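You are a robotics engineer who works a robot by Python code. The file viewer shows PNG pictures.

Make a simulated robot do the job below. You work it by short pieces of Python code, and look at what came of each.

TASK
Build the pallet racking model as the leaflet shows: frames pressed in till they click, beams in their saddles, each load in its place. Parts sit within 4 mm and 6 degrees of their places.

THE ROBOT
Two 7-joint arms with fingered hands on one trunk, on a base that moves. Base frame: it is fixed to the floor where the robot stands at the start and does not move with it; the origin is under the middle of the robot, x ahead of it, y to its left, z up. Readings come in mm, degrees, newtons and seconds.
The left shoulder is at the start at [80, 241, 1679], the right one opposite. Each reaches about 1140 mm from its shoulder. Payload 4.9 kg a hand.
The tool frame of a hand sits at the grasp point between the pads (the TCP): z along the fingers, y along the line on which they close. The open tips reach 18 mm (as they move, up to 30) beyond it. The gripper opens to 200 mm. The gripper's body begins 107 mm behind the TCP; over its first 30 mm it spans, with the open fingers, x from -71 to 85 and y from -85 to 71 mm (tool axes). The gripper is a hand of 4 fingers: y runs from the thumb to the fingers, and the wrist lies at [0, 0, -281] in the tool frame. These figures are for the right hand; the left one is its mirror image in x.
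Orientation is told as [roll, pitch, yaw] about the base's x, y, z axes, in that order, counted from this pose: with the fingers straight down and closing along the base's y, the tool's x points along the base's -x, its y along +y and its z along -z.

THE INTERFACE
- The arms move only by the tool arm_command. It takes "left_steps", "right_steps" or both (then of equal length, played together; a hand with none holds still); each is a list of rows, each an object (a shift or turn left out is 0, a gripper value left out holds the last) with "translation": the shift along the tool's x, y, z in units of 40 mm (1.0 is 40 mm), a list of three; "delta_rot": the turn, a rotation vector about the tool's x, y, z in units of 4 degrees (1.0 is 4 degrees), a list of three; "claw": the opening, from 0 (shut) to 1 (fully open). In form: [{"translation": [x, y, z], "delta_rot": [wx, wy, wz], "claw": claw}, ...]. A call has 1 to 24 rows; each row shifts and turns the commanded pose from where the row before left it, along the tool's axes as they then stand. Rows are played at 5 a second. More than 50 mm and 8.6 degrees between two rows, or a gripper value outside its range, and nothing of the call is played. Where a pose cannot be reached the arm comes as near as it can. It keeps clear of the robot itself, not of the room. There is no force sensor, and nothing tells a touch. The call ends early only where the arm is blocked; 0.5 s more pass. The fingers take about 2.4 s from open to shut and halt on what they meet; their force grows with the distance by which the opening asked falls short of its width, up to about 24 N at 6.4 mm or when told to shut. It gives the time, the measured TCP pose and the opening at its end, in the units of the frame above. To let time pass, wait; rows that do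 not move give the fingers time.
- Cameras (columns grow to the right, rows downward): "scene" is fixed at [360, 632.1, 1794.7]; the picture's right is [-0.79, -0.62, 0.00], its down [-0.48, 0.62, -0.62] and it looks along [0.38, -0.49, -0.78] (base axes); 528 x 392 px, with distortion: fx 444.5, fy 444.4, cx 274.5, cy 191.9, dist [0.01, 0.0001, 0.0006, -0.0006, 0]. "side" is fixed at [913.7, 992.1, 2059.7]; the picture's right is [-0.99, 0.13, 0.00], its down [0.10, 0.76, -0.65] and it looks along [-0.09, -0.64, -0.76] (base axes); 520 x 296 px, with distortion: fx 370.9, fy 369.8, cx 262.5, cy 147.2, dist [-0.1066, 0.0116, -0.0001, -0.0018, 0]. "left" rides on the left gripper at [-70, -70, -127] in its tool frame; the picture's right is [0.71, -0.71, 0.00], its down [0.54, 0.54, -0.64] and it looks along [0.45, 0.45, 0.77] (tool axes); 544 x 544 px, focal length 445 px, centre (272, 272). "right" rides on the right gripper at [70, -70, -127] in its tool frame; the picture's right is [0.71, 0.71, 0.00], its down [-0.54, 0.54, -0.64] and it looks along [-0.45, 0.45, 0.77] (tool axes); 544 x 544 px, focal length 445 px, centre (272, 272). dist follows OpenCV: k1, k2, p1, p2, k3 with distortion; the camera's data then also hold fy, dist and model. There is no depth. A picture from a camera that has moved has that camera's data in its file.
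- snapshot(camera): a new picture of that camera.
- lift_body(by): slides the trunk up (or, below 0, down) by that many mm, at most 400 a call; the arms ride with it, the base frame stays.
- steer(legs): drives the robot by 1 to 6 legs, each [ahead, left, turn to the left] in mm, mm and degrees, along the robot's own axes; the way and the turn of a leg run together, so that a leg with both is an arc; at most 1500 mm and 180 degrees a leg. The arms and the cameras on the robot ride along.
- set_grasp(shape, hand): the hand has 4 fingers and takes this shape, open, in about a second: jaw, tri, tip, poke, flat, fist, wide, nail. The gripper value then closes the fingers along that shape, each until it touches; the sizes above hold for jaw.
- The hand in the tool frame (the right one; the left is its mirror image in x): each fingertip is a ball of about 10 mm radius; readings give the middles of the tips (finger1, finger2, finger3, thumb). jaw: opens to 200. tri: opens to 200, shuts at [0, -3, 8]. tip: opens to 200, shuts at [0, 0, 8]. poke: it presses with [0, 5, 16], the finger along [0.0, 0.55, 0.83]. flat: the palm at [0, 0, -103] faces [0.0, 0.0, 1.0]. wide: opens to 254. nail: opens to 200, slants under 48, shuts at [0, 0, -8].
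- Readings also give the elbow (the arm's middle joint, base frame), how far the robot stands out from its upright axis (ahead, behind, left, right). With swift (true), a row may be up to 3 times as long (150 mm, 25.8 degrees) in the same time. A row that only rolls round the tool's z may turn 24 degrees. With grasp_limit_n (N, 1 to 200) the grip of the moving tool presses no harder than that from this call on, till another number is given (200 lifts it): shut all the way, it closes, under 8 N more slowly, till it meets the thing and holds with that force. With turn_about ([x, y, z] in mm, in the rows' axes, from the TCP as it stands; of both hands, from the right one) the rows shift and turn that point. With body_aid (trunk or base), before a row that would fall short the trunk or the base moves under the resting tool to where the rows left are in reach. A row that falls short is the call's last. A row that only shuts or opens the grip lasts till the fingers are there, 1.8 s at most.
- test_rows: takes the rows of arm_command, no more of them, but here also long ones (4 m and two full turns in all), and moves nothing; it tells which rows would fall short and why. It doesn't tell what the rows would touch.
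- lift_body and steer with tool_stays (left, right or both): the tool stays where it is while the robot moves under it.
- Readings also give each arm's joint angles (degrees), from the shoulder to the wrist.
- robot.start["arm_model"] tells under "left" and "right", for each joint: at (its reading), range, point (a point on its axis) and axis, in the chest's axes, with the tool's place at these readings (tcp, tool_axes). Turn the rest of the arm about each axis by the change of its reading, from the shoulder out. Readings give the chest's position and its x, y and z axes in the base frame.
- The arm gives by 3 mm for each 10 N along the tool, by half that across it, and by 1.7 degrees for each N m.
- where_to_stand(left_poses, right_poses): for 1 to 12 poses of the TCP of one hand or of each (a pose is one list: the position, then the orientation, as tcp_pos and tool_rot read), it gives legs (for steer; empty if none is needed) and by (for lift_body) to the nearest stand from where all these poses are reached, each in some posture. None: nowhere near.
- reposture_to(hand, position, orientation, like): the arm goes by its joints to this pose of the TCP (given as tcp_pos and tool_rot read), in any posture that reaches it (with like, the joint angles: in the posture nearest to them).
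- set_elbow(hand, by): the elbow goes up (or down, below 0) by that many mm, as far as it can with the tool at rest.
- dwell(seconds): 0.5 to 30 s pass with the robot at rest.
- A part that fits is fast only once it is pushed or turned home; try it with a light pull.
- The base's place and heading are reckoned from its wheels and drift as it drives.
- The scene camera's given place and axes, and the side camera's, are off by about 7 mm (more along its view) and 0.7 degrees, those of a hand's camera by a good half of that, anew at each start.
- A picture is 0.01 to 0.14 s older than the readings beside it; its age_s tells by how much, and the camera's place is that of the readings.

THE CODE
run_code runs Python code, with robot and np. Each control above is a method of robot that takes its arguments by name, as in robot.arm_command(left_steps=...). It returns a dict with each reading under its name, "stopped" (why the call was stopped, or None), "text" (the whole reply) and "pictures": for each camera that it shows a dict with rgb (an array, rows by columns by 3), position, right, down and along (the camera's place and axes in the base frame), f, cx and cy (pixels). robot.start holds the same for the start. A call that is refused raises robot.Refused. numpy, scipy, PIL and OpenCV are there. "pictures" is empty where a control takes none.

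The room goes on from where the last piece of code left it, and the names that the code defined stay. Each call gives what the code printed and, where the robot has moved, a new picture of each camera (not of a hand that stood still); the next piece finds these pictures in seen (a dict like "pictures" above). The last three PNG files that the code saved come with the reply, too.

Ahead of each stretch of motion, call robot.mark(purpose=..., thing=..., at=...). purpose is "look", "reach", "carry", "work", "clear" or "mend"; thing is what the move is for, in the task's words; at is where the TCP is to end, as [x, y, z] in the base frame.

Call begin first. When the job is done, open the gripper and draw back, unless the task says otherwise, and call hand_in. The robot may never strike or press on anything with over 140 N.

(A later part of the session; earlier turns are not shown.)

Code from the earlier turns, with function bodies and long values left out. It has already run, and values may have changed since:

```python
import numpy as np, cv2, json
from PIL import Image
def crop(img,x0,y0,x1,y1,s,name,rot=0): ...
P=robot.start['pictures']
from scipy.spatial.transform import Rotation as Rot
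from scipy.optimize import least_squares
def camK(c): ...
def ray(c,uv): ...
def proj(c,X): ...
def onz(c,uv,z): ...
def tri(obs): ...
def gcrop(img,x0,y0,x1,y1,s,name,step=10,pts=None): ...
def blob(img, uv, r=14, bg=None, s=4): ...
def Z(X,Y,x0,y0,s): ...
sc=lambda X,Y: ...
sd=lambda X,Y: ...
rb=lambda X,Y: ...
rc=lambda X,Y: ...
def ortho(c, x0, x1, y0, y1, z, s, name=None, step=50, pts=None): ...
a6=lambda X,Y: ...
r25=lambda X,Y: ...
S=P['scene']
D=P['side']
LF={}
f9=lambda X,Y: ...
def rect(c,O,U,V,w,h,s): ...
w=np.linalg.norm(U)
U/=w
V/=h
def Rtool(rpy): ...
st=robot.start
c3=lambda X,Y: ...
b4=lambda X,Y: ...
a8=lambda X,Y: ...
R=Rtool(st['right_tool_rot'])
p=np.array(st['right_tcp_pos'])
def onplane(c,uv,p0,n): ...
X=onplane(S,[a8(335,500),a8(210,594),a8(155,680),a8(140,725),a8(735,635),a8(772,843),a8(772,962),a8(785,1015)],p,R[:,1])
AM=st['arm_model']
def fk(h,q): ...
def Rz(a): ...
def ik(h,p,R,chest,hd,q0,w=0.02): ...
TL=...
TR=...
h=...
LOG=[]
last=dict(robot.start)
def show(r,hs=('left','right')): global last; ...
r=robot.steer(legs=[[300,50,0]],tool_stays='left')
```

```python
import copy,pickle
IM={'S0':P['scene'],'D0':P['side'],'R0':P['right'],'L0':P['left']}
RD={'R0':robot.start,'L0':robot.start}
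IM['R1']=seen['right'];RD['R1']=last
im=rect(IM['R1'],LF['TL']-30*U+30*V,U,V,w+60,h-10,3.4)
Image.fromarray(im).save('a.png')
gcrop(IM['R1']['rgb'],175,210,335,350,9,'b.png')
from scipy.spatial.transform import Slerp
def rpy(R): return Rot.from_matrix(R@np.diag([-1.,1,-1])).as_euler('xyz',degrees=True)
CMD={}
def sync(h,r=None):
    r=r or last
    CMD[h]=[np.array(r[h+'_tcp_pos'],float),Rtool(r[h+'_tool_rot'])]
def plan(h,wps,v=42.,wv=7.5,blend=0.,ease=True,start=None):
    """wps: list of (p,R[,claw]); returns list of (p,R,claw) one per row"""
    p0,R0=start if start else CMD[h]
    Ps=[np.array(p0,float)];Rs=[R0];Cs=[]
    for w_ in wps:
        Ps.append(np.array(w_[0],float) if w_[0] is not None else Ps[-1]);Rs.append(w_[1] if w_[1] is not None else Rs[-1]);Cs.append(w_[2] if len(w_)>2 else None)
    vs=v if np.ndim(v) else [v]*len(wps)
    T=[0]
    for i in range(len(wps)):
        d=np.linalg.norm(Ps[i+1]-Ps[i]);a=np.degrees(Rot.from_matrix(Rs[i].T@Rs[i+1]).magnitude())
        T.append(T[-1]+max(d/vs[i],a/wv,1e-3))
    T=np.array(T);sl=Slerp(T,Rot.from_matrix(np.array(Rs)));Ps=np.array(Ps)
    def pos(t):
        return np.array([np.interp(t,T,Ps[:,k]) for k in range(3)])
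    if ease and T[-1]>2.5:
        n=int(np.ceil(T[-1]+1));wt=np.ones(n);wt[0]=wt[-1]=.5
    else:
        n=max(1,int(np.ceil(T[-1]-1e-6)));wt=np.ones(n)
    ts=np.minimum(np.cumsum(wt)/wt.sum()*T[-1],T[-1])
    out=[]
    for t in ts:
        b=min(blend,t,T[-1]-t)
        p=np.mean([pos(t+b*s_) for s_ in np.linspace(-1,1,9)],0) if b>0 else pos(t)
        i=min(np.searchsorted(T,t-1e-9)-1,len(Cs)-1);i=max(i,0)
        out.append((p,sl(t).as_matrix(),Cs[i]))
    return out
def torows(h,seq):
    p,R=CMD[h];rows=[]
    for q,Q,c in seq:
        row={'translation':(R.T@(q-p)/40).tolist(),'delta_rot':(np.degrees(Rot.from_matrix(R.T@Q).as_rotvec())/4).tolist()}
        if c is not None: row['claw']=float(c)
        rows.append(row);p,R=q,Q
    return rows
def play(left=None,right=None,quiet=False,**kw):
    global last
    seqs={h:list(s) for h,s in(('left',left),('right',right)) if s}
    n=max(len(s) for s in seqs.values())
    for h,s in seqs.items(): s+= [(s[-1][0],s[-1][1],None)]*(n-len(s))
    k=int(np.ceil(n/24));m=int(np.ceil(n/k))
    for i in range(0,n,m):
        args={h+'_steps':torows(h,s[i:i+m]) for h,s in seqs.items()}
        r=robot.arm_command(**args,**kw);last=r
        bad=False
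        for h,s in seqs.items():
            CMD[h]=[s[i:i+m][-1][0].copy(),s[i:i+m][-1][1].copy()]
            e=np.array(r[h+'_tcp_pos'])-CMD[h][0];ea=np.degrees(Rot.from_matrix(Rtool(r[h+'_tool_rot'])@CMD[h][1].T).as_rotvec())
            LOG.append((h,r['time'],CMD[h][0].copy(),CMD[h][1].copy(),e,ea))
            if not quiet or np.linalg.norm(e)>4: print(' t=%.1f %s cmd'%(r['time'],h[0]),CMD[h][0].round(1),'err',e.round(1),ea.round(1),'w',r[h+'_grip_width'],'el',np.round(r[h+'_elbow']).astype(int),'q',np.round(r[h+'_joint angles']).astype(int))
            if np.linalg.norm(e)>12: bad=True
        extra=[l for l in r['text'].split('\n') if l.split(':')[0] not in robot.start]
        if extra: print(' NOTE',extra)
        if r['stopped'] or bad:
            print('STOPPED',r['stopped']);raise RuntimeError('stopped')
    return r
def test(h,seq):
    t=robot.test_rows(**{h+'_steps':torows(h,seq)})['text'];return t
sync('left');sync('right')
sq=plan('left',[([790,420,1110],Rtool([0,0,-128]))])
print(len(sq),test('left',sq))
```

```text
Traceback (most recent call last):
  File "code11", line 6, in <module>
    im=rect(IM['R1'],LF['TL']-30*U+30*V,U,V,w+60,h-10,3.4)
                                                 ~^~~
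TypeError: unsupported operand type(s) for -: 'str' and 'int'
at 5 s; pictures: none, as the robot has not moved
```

```python
im=rect(IM['R1'],LF['TL']-30*U+30*V,U,V,480,290,3.2)
Image.fromarray(im).save('a.png')
gcrop(IM['R1']['rgb'],175,210,335,350,8,'b.png')
from scipy.spatial.transform import Slerp
def rpy(R): return Rot.from_matrix(R@np.diag([-1.,1,-1])).as_euler('xyz',degrees=True)
CMD={}
def sync(h,r=None):
    r=r or last
    CMD[h]=[np.array(r[h+'_tcp_pos'],float),Rtool(r[h+'_tool_rot'])]
def plan(h,wps,v=42.,wv=7.5,blend=0.,ease=True,start=None):
    """wps: list of (p,R[,claw]); returns list of (p,R,claw) one per row"""
    p0,R0=start if start else CMD[h]
    Ps=[np.array(p0,float)];Rs=[R0];Cs=[]
    for w_ in wps:
        Ps.append(np.array(w_[0],float) if w_[0] is not None else Ps[-1]);Rs.append(w_[1] if w_[1] is not None else Rs[-1]);Cs.append(w_[2] if len(w_)>2 else None)
    vs=v if np.ndim(v) else [v]*len(wps)
    T=[0]
    for i in range(len(wps)):
        d=np.linalg.norm(Ps[i+1]-Ps[i]);a=np.degrees(Rot.from_matrix(Rs[i].T@Rs[i+1]).magnitude())
        T.append(T[-1]+max(d/vs[i],a/wv,1e-3))
    T=np.array(T);sl=Slerp(T,Rot.from_matrix(np.array(Rs)));Ps=np.array(Ps)
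    def pos(t):
        return np.array([np.interp(t,T,Ps[:,k]) for k in range(3)])
    if ease and T[-1]>2.5:
        n=int(np.ceil(T[-1]+1));wt=np.ones(n);wt[0]=wt[-1]=.5
    else:
        n=max(1,int(np.ceil(T[-1]-1e-6)));wt=np.ones(n)
    ts=np.minimum(np.cumsum(wt)/wt.sum()*T[-1],T[-1])
    out=[]
    for t in ts:
        b=min(blend,t,T[-1]-t)
        p=np.mean([pos(t+b*s_) for s_ in np.linspace(-1,1,9)],0) if b>0 else pos(t)
        i=min(np.searchsorted(T,t-1e-9)-1,len(Cs)-1);i=max(i,0)
        out.append((p,sl(t).as_matrix(),Cs[i]))
    return out
def torows(h,seq):
    p,R=CMD[h];rows=[]
    for q,Q,c in seq:
        row={'translation':(R.T@(q-p)/40).tolist(),'delta_rot':(np.degrees(Rot.from_matrix(R.T@Q).as_rotvec())/4).tolist()}
        if c is not None: row['claw']=float(c)
        rows.append(row);p,R=q,Q
    return rows
def play(left=None,right=None,quiet=False,**kw):
    global last
    seqs={h:list(s) for h,s in(('left',left),('right',right)) if s}
    n=max(len(s) for s in seqs.values())
    for h,s in seqs.items(): s+= [(s[-1][0],s[-1][1],None)]*(n-len(s))
    k=int(np.ceil(n/24));m=int(np.ceil(n/k))
    for i in range(0,n,m):
        args={h+'_steps':torows(h,s[i:i+m]) for h,s in seqs.items()}
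        r=robot.arm_command(**args,**kw);last=r
        bad=False
        for h,s in seqs.items():
            CMD[h]=[s[i:i+m][-1][0].copy(),s[i:i+m][-1][1].copy()]
            e=np.array(r[h+'_tcp_pos'])-CMD[h][0];ea=np.degrees(Rot.from_matrix(Rtool(r[h+'_tool_rot'])@CMD[h][1].T).as_rotvec())
            LOG.append((h,r['time'],CMD[h][0].copy(),CMD[h][1].copy(),e,ea))
            if not quiet or np.linalg.norm(e)>4: print(' t=%.1f %s cmd'%(r['time'],h[0]),CMD[h][0].round(1),'err',e.round(1),ea.round(1),'w',r[h+'_grip_width'],'el',np.round(r[h+'_elbow']).astype(int),'q',np.round(r[h+'_joint angles']).astype(int))
            if np.linalg.norm(e)>12: bad=True
        extra=[l for l in r['text'].split('\n') if l.split(':')[0] not in robot.start]
        if extra: print(' NOTE',extra)
        if r['stopped'] or bad:
            print('STOPPED',r['stopped']);raise RuntimeError('stopped')
    return r
def test(h,seq):
    t=robot.test_rows(**{h+'_steps':torows(h,seq)})['text'];return t
sync('left');sync('right')
sq=plan('left',[([790,420,1110],Rtool([0,0,-128]))])
print(len(sq),test('left',sq))
```

```text
19 every row is in reach
left fingertips at the last pose, as now bent (base frame): [[721.0, 333.0, 1101.0], [876.0, 351.0, 1101.0], [857.0, 506.0, 1101.0], [702.0, 487.0, 1101.0]]
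at 5 s; pictures: scene, side, a.png, b.png
```

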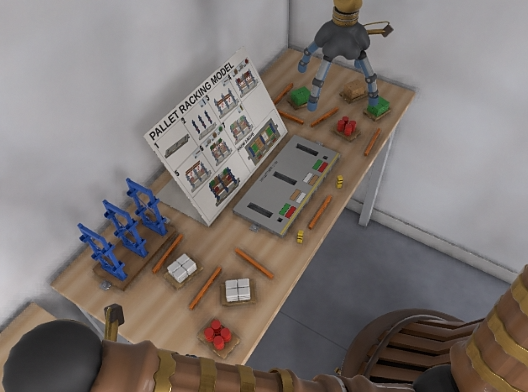

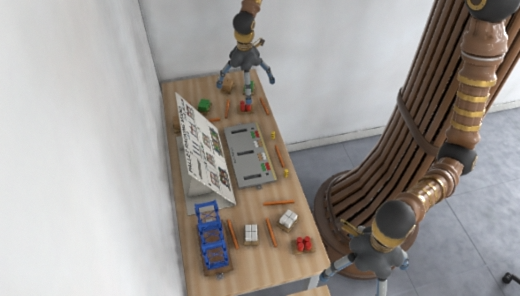

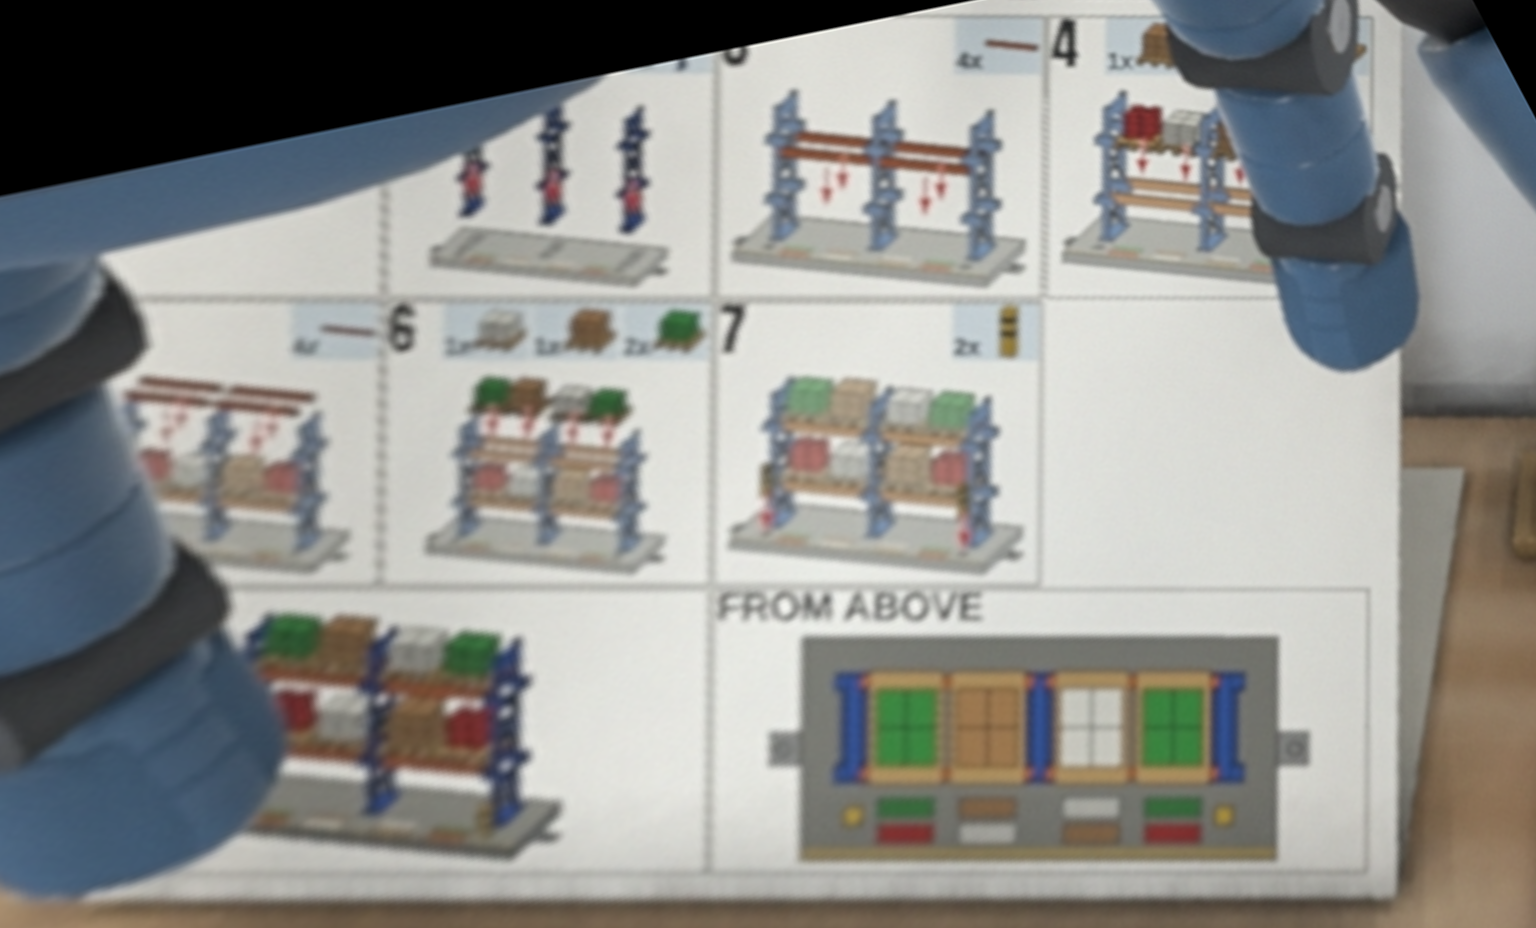

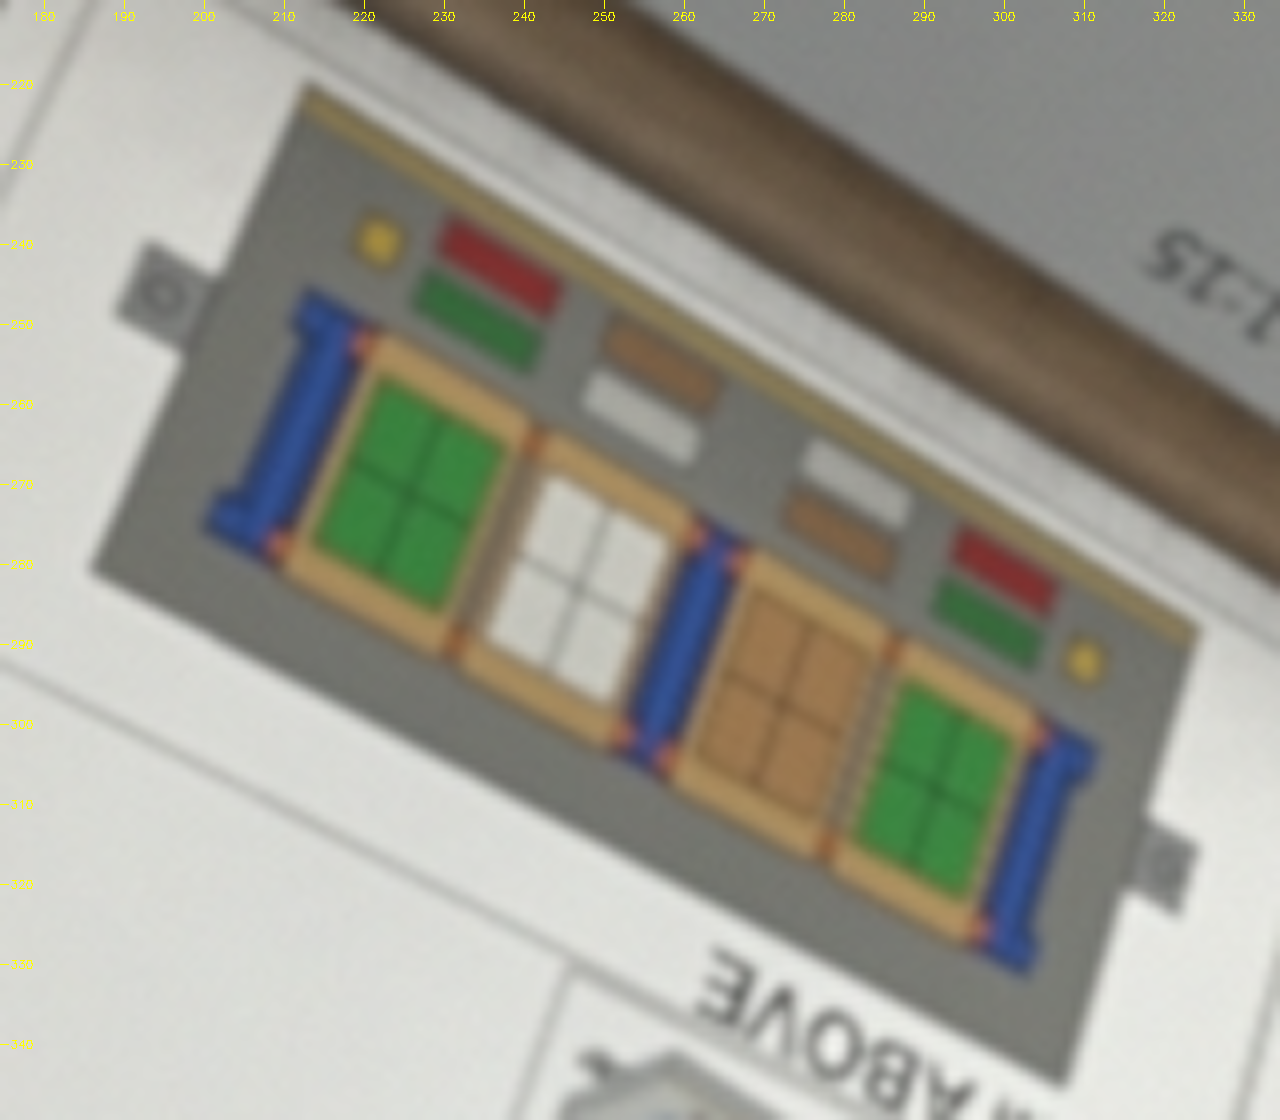

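```python
robot.mark(purpose='reach',thing='frames',at=[905,440,1110])
sq=plan('left',[([790,420,1110],Rtool([0,0,-128]),0.6)])
r=play(left=sq)
def snap(h,name):
    r=robot.snapshot(camera=h)
    IM[name]=r['pictures'][h];RD[name]={k:v for k,v in r.items() if k!='pictures'}
    if h in CMD: RD[name]['cmd']=copy.deepcopy(CMD[h])
    return IM[name]
snap('left','L1')
r=robot.steer(legs=[[115,20,0]]);show(r);print(r['robot x, y, heading'],r['stands out'])
```

```text
t=9.4 l cmd [ 790.  420. 1110.] err [-0.6 -0.8 -0.1] [-0.1 -0.   0.1] w 119.3 el [ 389  532 1335] q [  73   39  -84  102   40 -102  -18]
 NOTE ["left joints allow a turn about the tool's z of: [180.0, -220.0]"]
t=11.1 stop=None
 left p=[900.8, 438.6, 1110.9] r=[0.2, 0.0, -127.9] w=119.3 el=[502, 551, 1334] q=[74, 39, -84, 102, 40, -102, -18]
 right p=[926.7, -198.9, 1054.8] r=[-0.1, 0.1, -0.2] w=199.9 el=[710, -472, 1564] q=[45, 78, -124, 95, 72, -58, -31]
[302.7, 53.1, -0.2] [748.0, 300.0, 590.0, 610.0]
at 11 s; pictures: scene, right, left, side
```

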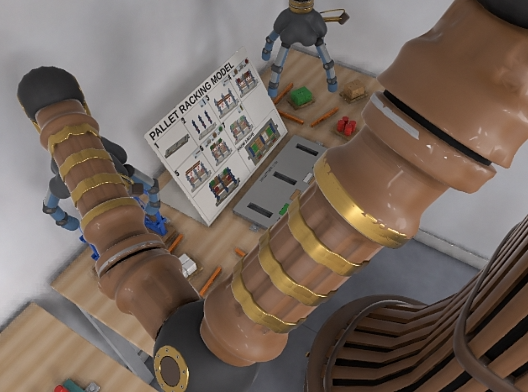

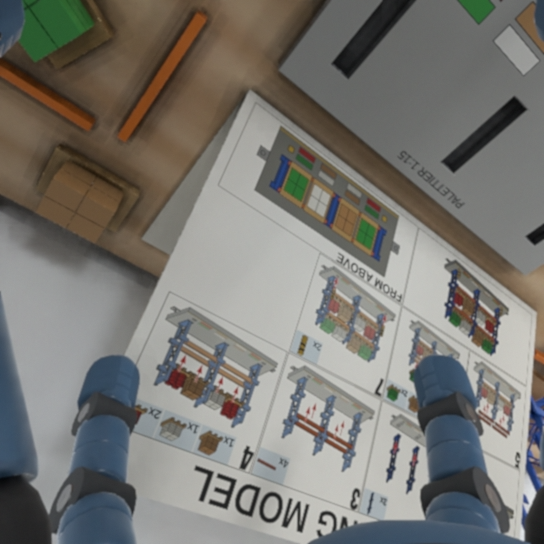

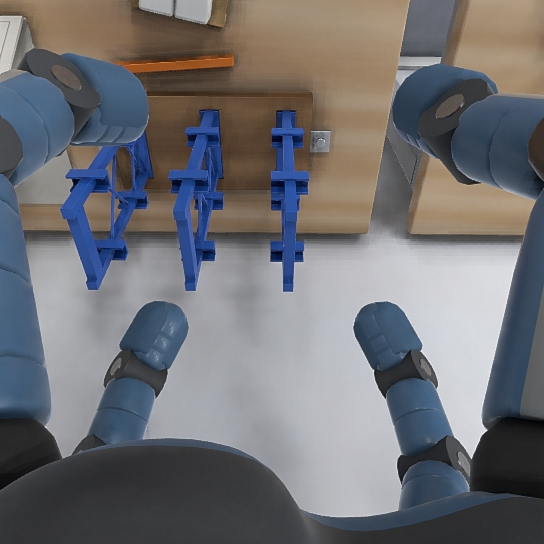

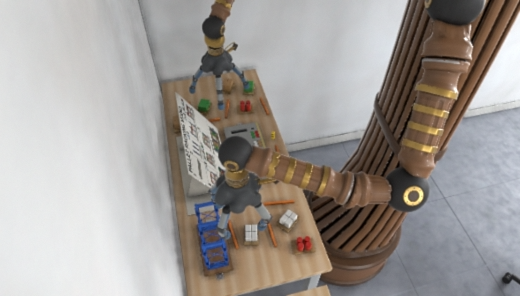

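```python
snap('left','L2');snap('right','R2')
for n in('L0','L1','L2','R0','R1','R2'):
    h={'L':'left','R':'right'}[n[0]];r=RD[n];c=IM[n]
    R=Rtool(r[h+'_tool_rot']);p=np.array(r[h+'_tcp_pos'])
    print(n,(R.T@(c['position']-p)).round(1),[(R.T@c[k]).round(4).tolist() for k in('right','along')],r[h+'_fingertips'])
def nomcam(h):
    s=1 if h=='right' else -1
    p=np.array([70.*s,-70,-127]);a=np.array([-.4545*s,.4545,.766]);rr=np.array([.7071,.7071*s,0]);d=np.cross(a,rr)
    return p,np.array([rr,d,a])
def toolcam(h,rgb=None):
    p,R=HE[h]
    return dict(position=p,right=R[0],down=R[1],along=R[2],f=445.2,cx=CXY,cy=CXY,rgb=rgb)
HE={h:nomcam(h) for h in('left','right')};CXY=271.5
def drawballs(c,T,s=2.5,rad=10.):
    im=cv2.resize(c['rgb'],None,fx=s,fy=s,interpolation=cv2.INTER_CUBIC).copy()
    for t in T:
        v=t-c['position'];d=np.linalg.norm(v);v/=d
        a=np.cross(v,[0,0,1.]);a/=np.linalg.norm(a);b=np.cross(v,a)
        ang=np.linspace(0,2*np.pi,40)
        uv=proj(c,t+rad*(np.cos(ang)[:,None]*a+np.sin(ang)[:,None]*b))
        cv2.polylines(im,[np.round(((uv+.5)*s-.5)*16).astype(np.int32)],True,(255,255,0),1,cv2.LINE_AA,4)
    return im
Image.fromarray(drawballs(toolcam('left',IM['L2']['rgb']),np.array(RD['L2']['left_fingertips']))).save('a.png')
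gcrop(IM['L2']['rgb'],50,40,340,300,5,'b.png')
```

```text
L0 [ -69.8  -67.6 -126.4] [[0.7077, -0.7065, 0.001], [0.4538, 0.4557, 0.7658]] [[-110.7, 0.3, 8.0], [0.3, 109.6, 7.6], [110.2, -0.1, 7.7], [-0.3, -109.9, 8.2]]
Traceback (most recent call last):
  File "code14", line 5, in <module>
    R=Rtool(r[h+'_tool_rot']);p=np.array(r[h+'_tcp_pos'])
            ~^^^^^^^^^^^^^^^
KeyError: 'left_tool_rot'
at 11 s; pictures: none, as the robot has not moved
```

```python
print(RD['L2'].keys(),RD['L2'].get('text'))
def snap(h,name):
    r=robot.snapshot(camera=h)
    IM[name]=r['pictures'][h];RD[name]={k:v for k,v in last.items() if k!='pictures'}
    if h in CMD: RD[name]['cmd']=copy.deepcopy(CMD[h])
    return IM[name]
sync('left');sync('right')
snap('left','L2');snap('right','R2')
for n in('L0','L2','R0','R1','R2'):
    h={'L':'left','R':'right'}[n[0]];r=RD[n];c=IM[n]
    R=Rtool(r[h+'_tool_rot']);p=np.array(r[h+'_tcp_pos'])
    print(n,(R.T@(c['position']-p)).round(1),[(R.T@c[k]).round(4).tolist() for k in('right','along')],r[h+'_fingertips'])
def nomcam(h):
    s=1 if h=='right' else -1
    p=np.array([70.*s,-70,-127]);a=np.array([-.4545*s,.4545,.766]);rr=np.array([.7071,.7071*s,0]);d=np.cross(a,rr)
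    return p,np.array([rr,d,a])
def toolcam(h,rgb=None):
    p,R=HE[h]
    return dict(position=p,right=R[0],down=R[1],along=R[2],f=445.2,cx=CXY,cy=CXY,rgb=rgb)
HE={h:nomcam(h) for h in('left','right')};CXY=271.5
def drawballs(c,T,s=2.5,rad=10.):
    im=cv2.resize(c['rgb'],None,fx=s,fy=s,interpolation=cv2.INTER_CUBIC).copy()
    for t in T:
        v=t-c['position'];d=np.linalg.norm(v);v/=d
        a=np.cross(v,[0,0,1.]);a/=np.linalg.norm(a);b=np.cross(v,a)
        ang=np.linspace(0,2*np.pi,40)
        uv=proj(c,t+rad*(np.cos(ang)[:,None]*a+np.sin(ang)[:,None]*b))
        cv2.polylines(im,[np.round(((uv+.5)*s-.5)*16).astype(np.int32)],True,(255,255,0),1,cv2.LINE_AA,4)
    return im
Image.fromarray(drawballs(toolcam('left',IM['L2']['rgb']),np.array(RD['L2']['left_fingertips']),2)).save('a.png')
gcrop(IM['L2']['rgb'],50,40,340,300,5,'b.png')
```

```text
dict_keys(['stopped', 'text', 'taken', 'cmd']) taken
L0 [ -69.8  -67.6 -126.4] [[0.7077, -0.7065, 0.001], [0.4538, 0.4557, 0.7658]] [[-110.7, 0.3, 8.0], [0.3, 109.6, 7.6], [110.2, -0.1, 7.7], [-0.3, -109.9, 8.2]]
L2 [ -69.9  -70.3 -128.4] [[0.7059, -0.7082, -0.0012], [0.456, 0.4532, 0.766]] [[-69.9, 0.0, 8.2], [-0.6, 69.3, 7.8], [68.2, 0.5, 7.9], [-0.4, -69.3, 8.8]]
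R0 [  69.   -68.1 -127.5] [[0.7085, 0.7057, 0.0003], [-0.4545, 0.4559, 0.7652]] [[109.1, -0.5, 7.6], [0.5, 108.5, 7.7], [-109.3, -0.2, 7.9], [-0.2, -109.6, 8.2]]
R1 [  69.8  -68.8 -125.9] [[0.7093, 0.7049, 0.0027], [-0.456, 0.4556, 0.7646]] [[109.1, -0.5, 7.6], [0.5, 108.5, 7.7], [-109.3, -0.2, 7.9], [-0.2, -109.6, 8.2]]
R2 [  68.8  -68.2 -126.6] [[0.7075, 0.7066, 0.0016], [-0.4558, 0.4546, 0.7652]] [[109.1, -0.5, 7.6], [0.5, 108.5, 7.7], [-109.3, -0.2, 7.9], [-0.2, -109.6, 8.2]]
at 11 s; pictures: a.png, b.png
```

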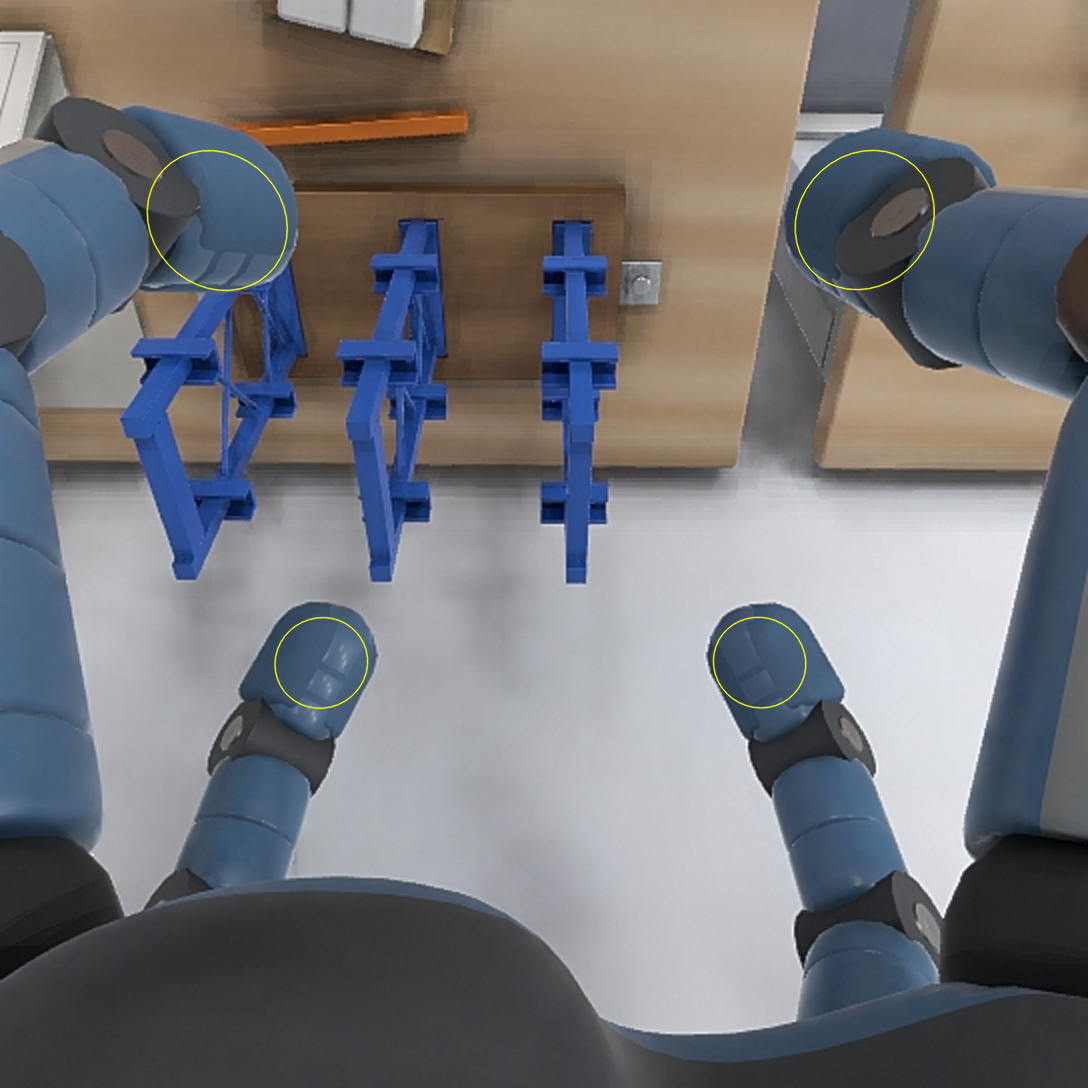

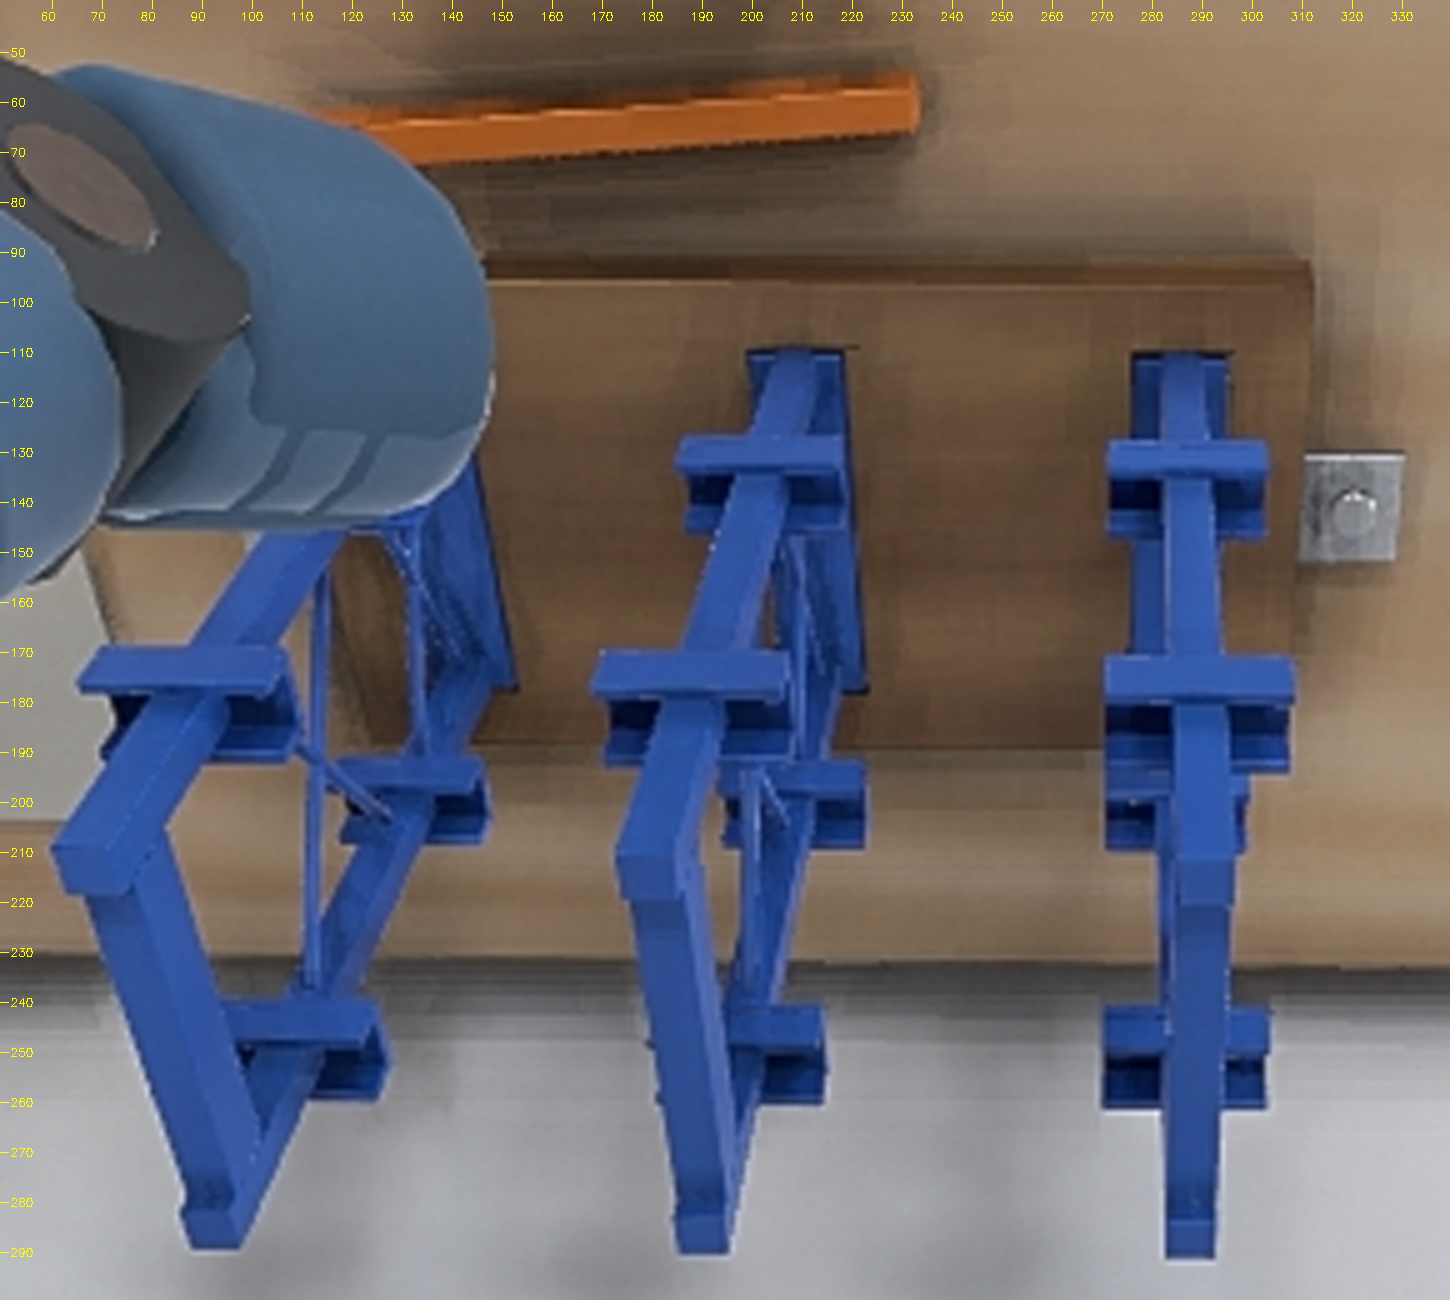

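```python
Image.fromarray(cv2.resize(IM['L1']['rgb'],None,fx=2,fy=2,interpolation=cv2.INTER_CUBIC)).save('a.png')
gcrop(IM['L1']['rgb'],90,190,320,400,6,'b.png')
```

```text
at 11 s; pictures: a.png, b.png
```

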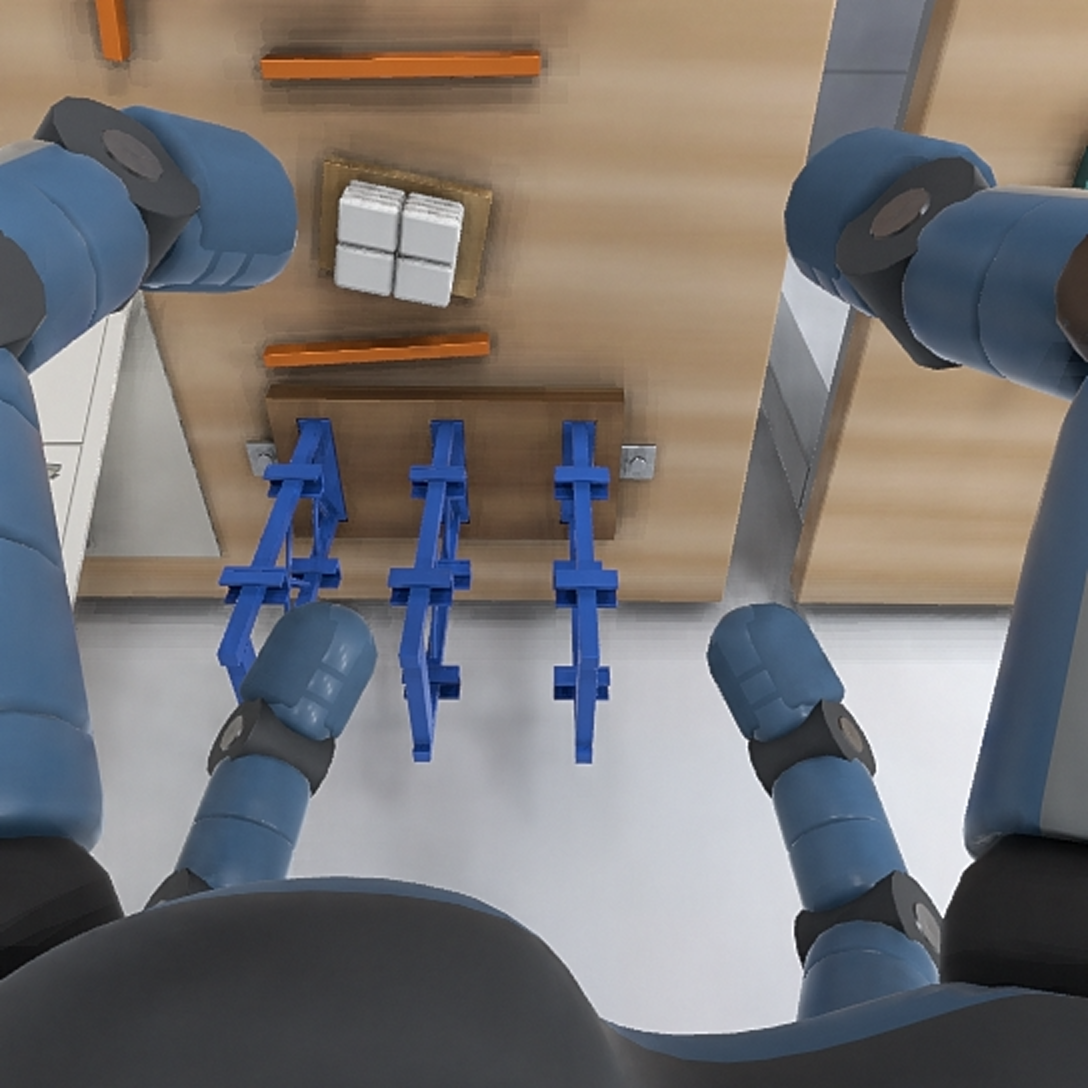

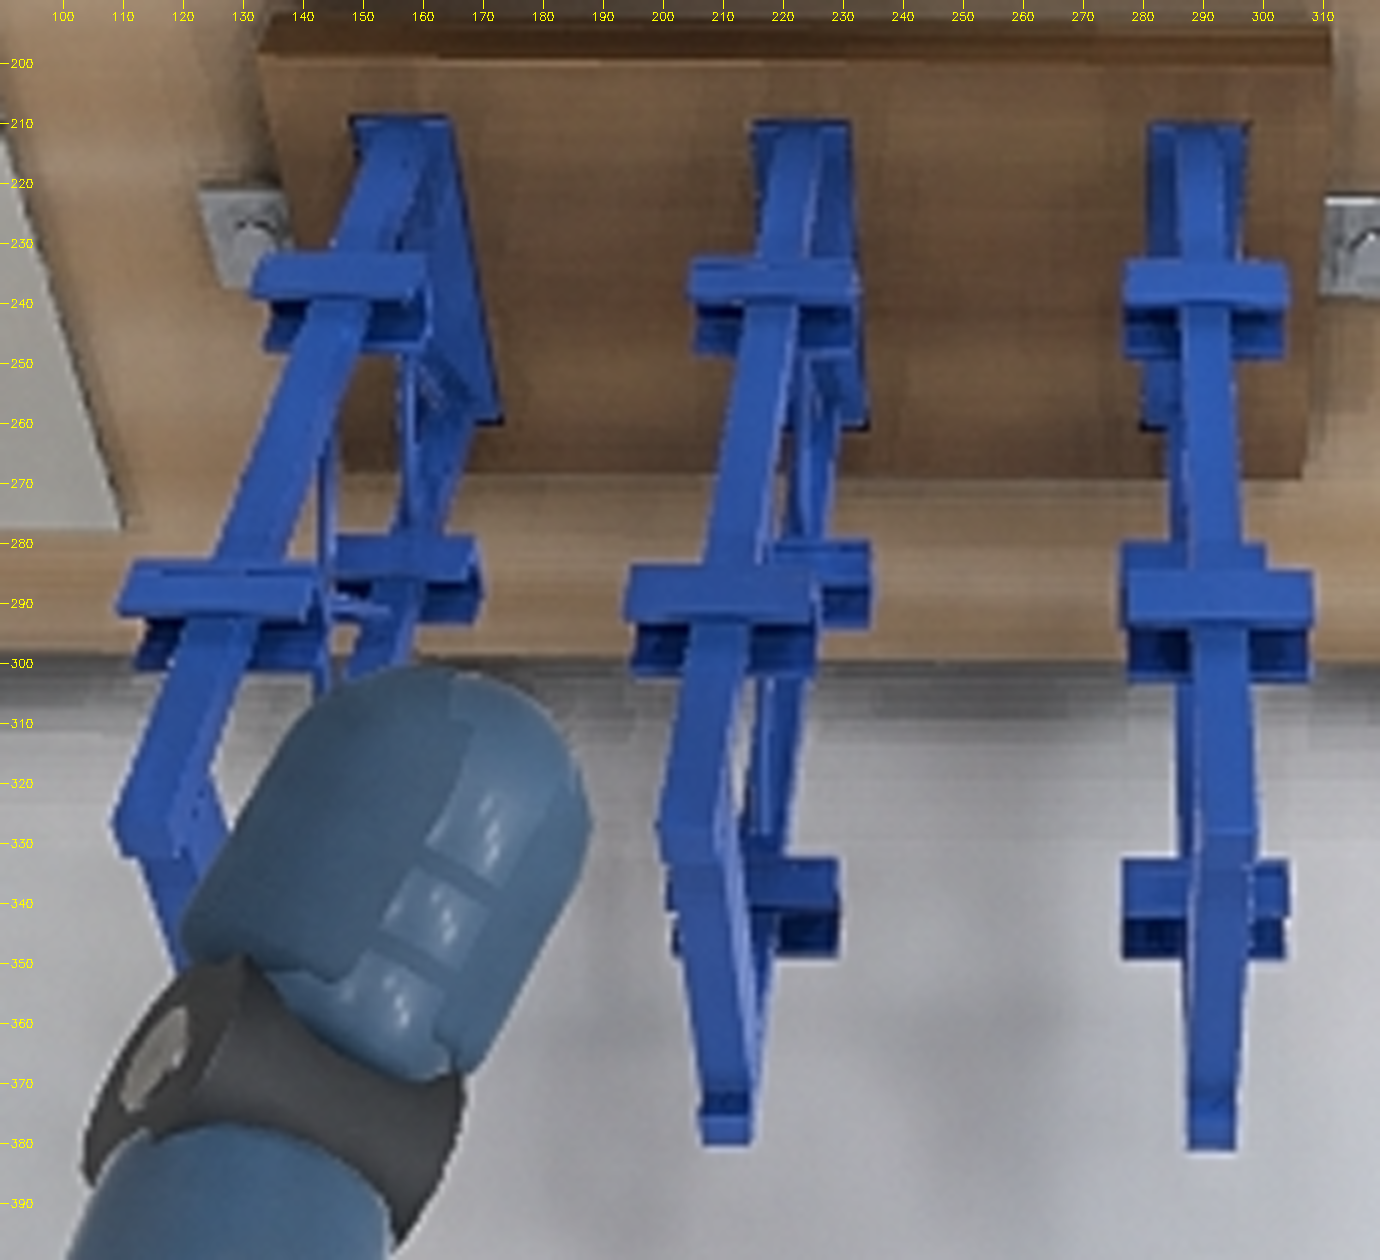

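```python
z2=lambda X,Y:Z(X,Y,50,40,5); z1=lambda X,Y:Z(X,Y,90,190,6)
def fpt(name,s,g):
    # s=-1: picture-left (-v), +1 picture-right
    L,H,w,sw,sd_,su,z1b,z2b,sh,hw,hl=g
    T={'nt_n':(-L/2,w/2,H),'nt_f':(-L/2+w,w/2,H),'ft_n':(L/2-w,w/2,H),'ft_f':(L/2,w/2,H),
       'uf_b':(-su-sd_/2,sw/2,z2b),'uf_t':(-su-sd_/2,sw/2,z2b+sh),'uf_k':(-su+sd_/2,sw/2,z2b+sh),
       'ur_b':(su-sd_/2,sw/2,z2b),'ur_t':(su-sd_/2,sw/2,z2b+sh),'ur_k':(su+sd_/2,sw/2,z2b+sh),
       'lf_b':(-su-sd_/2,sw/2,z1b),'lf_t':(-su-sd_/2,sw/2,z1b+sh),'lf_k':(-su+sd_/2,sw/2,z1b+sh),
       'lr_b':(su-sd_/2,sw/2,z1b),'lr_t':(su-sd_/2,sw/2,z1b+sh),'lr_k':(su+sd_/2,sw/2,z1b+sh),
       'sl_n':(-hl/2,hw/2,0),'sl_f':(hl/2,hw/2,0)}[name]
    return np.array([T[0],s*T[1],T[2]])
O=[]
def add(im,zf,fr,d):
    for k,(a,b) in d.items():
        if a: O.append((im,fr,k,-1,zf(*a)))
        if b: O.append((im,fr,k,1,zf(*b)))
add('L2',z2,0,{'nt_n':((1178,855),(1234,855)),'nt_f':((1180,905),(1232,905)),'ft_n':((1166,1219),(1216,1219)),'ft_f':((1166,1259),(1215,1259)),'uf_b':((1105,657),(1292,657)),'uf_t':((1106,699),(1296,699)),'uf_k':((1105,772),(1290,773)),'lf_b':((1109,440),(1267,441)),'lf_t':((1107,474),(1270,475)),'lf_k':((1108,540),(1266,541)),'ur_b':((1103,1008),(1269,1008)),'ur_t':((1103,1052),(1271,1053)),'ur_k':((1103,1107),(1267,1108)),'sl_n':((1130,352),(1232,352))})
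add('L2',z2,2,{'nt_n':((52,846),(122,846)),'nt_f':((65,893),(133,893)),'ft_n':((181,1210),(233,1210)),'ft_f':((191,1248),(242,1248)),'uf_b':((103,647),(284,648)),'uf_t':((78,688),(268,690)),'uf_k':((102,760),(288,761)),'ur_b':(None,(380,1000)),'ur_t':(None,(368,1043)),'ur_k':(None,(379,1099)),'lr_b':(None,(484,759)),'lr_t':(None,(472,789)),'lr_k':((341,842),(482,843)),'sl_f':(None,(520,692))})
add('L2',z2,1,{'nt_n':((616,847),(680,847)),'nt_f':((623,898),(685,898)),'ft_n':((675,1213),(727,1213)),'ft_f':((679,1253),(730,1253)),'uf_b':((602,650),(786,651)),'uf_t':((591,692),(782,694)),'uf_k':((604,766),(790,768)),'lf_b':((684,436),(842,437)),'lf_t':((675,470),(838,471)),'lf_k':((686,533),(846,534)),'sl_n':((746,348),(850,348)),'sl_f':(None,(868,694))})
add('L1',z1,0,{'nt_n':((1196,832),(1257,832)),'ft_f':((1188,1150),(1236,1150)),'uf_b':((1128,571),(1311,572)),'uf_t':((1128,619),(1314,621)),'uf_k':((1128,682),(1310,683)),'lf_b':((1125,261),(1286,262)),'lf_t':((1124,302),(1290,304)),'lf_k':((1125,358),(1285,359)),'ur_b':((1122,859),(1288,860)),'ur_t':((1122,914),(1290,915)),'ur_k':((1122,958),(1285,959)),'sl_n':((1146,122),(1250,123)),'sl_f':((1140,431),None)})
add('L1',z1,2,{'uf_b':((133,561),(318,562)),'uf_t':((116,613),(304,614)),'uf_k':((135,670),(322,672)),'lf_b':((265,251),(424,252)),'lf_t':((251,294),(413,295)),'lf_k':((263,350),(424,352)),'sl_n':((348,115),(452,116)),'sl_f':(None,(503,424))})
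add('L1',z1,1,{'nt_n':((656,826),(716,826)),'ft_n':((698,1114),(750,1114)),'ft_f':((701,1145),(752,1145)),'uf_b':((630,565),(814,566)),'uf_t':((624,616),(811,618)),'uf_k':((632,677),(818,679)),'lf_b':((694,257),(853,258)),'lf_t':((688,300),(850,301)),'lf_k':((695,355),(857,356)),'sl_n':((751,119),(853,120)),'sl_f':(None,(869,430))})
def movecam(c,dp,dr):
    Rm=Rot.from_rotvec(np.radians(dr)).as_matrix()
    c=dict(c);c['position']=c['position']+dp
    for k in('right','down','along'): c[k]=Rm@c[k]
    if c['cx']==272: c['cx']=c['cy']=CXY
    return c
def res(x):
    g=x[:11];c0=x[11:14];yaw=x[14];sp=x[15]
    cams={'L2':movecam(IM['L2'],np.zeros(3),x[16:19]),'L1':movecam(IM['L1'],x[19:22],x[16:19]+x[22:25])}
    out=[]
    for im,fr,k,s,uv in O:
        X=c0+Rz(yaw)@(fpt(k,s,g)+np.array([0,-sp*(fr-1),0]))
        out+=list((proj(cams[im],X)[0]-uv)/.5)
    return np.r_[out,x[16:19]/.4,x[19:22]/1.5,x[22:25]/.15]
x0=np.r_[72,170,8,28,15,32,50,125,9,18,74,1010,385,820,7,75,np.zeros(9)]
s_=least_squares(res,x0,loss='soft_l1');x=s_.x
print('L,H,w,sw,sd,su,z1b,z2b,sh,hw,hl',x[:11].round(1));print(x[11:16].round(1),x[16:].round(2),np.sqrt(np.mean(s_.fun**2)))
GF=x[:11].copy();HC=x[11:14].copy();HY=x[14];HS=x[15]
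```

```text
L,H,w,sw,sd,su,z1b,z2b,sh,hw,hl [ 73.1 177.6   7.9  27.9  12.3  32.5  46.7 126.7  11.9  19.4  74.8]
[1005.8  388.5  809.4    6.7   74.9] [-0.18 -0.32 -0.04  0.06 -0.27 -0.81  0.05 -0.05 -0.08] 0.7420878193095983
at 11 s; pictures: none, as the robot has not moved
```

```python
robot.mark(purpose='clear',thing='right hand away from the plate',at=[780,-370,1030])
r=robot.set_elbow(hand='right',by=-260);show(r,['right'])
ch=np.array(r['chest position'])
q,e,el=ik('right',[780,-370,1030],Rtool([0,0,0]),ch,0,np.array(r['right_joint angles']));print(q.round(),e,el.round())
```

```text
t=14.0 stop=None
 right p=[930.5, -197.7, 1052.1] r=[-0.2, 0.2, -0.2] w=199.9 el=[554, -371, 1304] q=[56, 32, -80, 94, 32, -99, -62]
[  98.   41. -110.  108.   38.  -92.  -72.] 0.008199087418986215 [ 379. -476. 1332.]
at 14 s; pictures: scene, right, left, side
```

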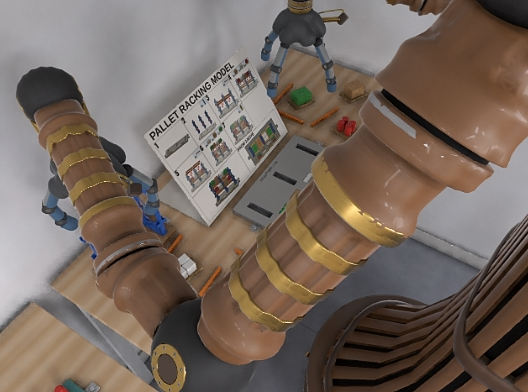

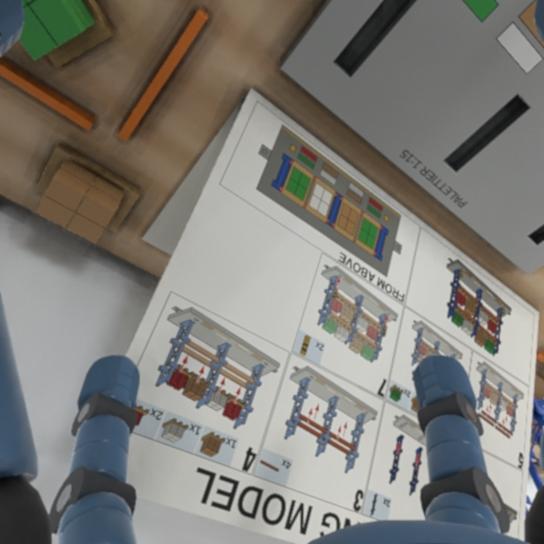

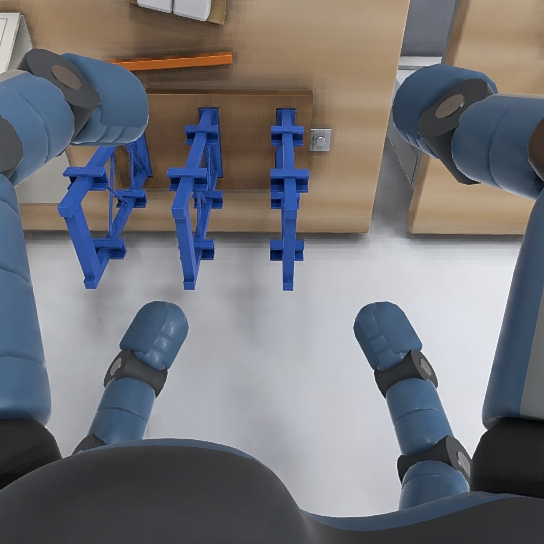

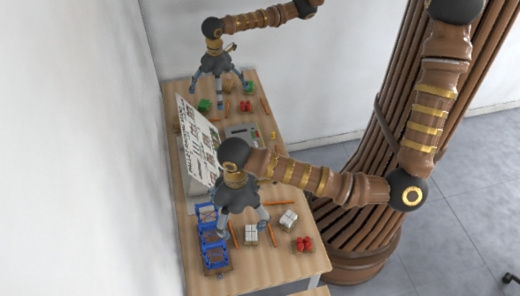

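```python
sync('left');sync('right');snap('left','L3');snap('right','R3')
print(CMD['left'][0],rpy(CMD['left'][1]))
def fr_pos(i): return HC+Rz(HY)@np.array([0,-HS*(i-1),0])
RL=Rtool([0,0,HY-135])
pC=fr_pos(2);print(pC)
robot.mark(purpose='reach',thing='frame',at=[pC[0],pC[1],985])
sl=plan('left',[([pC[0],pC[1],1030],RL,0.25)],v=35)
sr=plan('right',[([780,-370,1030],Rtool([0,0,0]))],v=38)
r=play(left=sl,right=sr)
snap('left','L4');snap('right','R4')
gcrop(IM['L4']['rgb'],150,0,400,330,4,'a.png')
```

```text
[ 903.2  439.7 1109.7] [ 1.000e-01 -1.000e-01 -1.279e+02]
[1014.45605462  314.01994242  809.37003829]
 t=16.7 l cmd [1014.5  314.  1030. ] err [-0.8 -2.2  1.3] [-0.3 -0.  -0.2] w 49.3 el [ 629  474 1355] q [ 44  42 -76  77  40 -89 -12]
 t=16.7 r cmd [ 780. -370. 1030.] err [-1.5 -0.4  0.7] [-0.1  0.1 -0.2] w 199.9 el [ 373 -478 1333] q [  99   41 -110  109   38  -92  -71]
 NOTE ["left joints allow a turn about the tool's z of: [170.0, -200.0]", "right joints allow a turn about the tool's z of: [250.0, -140.0]"]
at 17 s; pictures: scene, right, left, side, a.png
```

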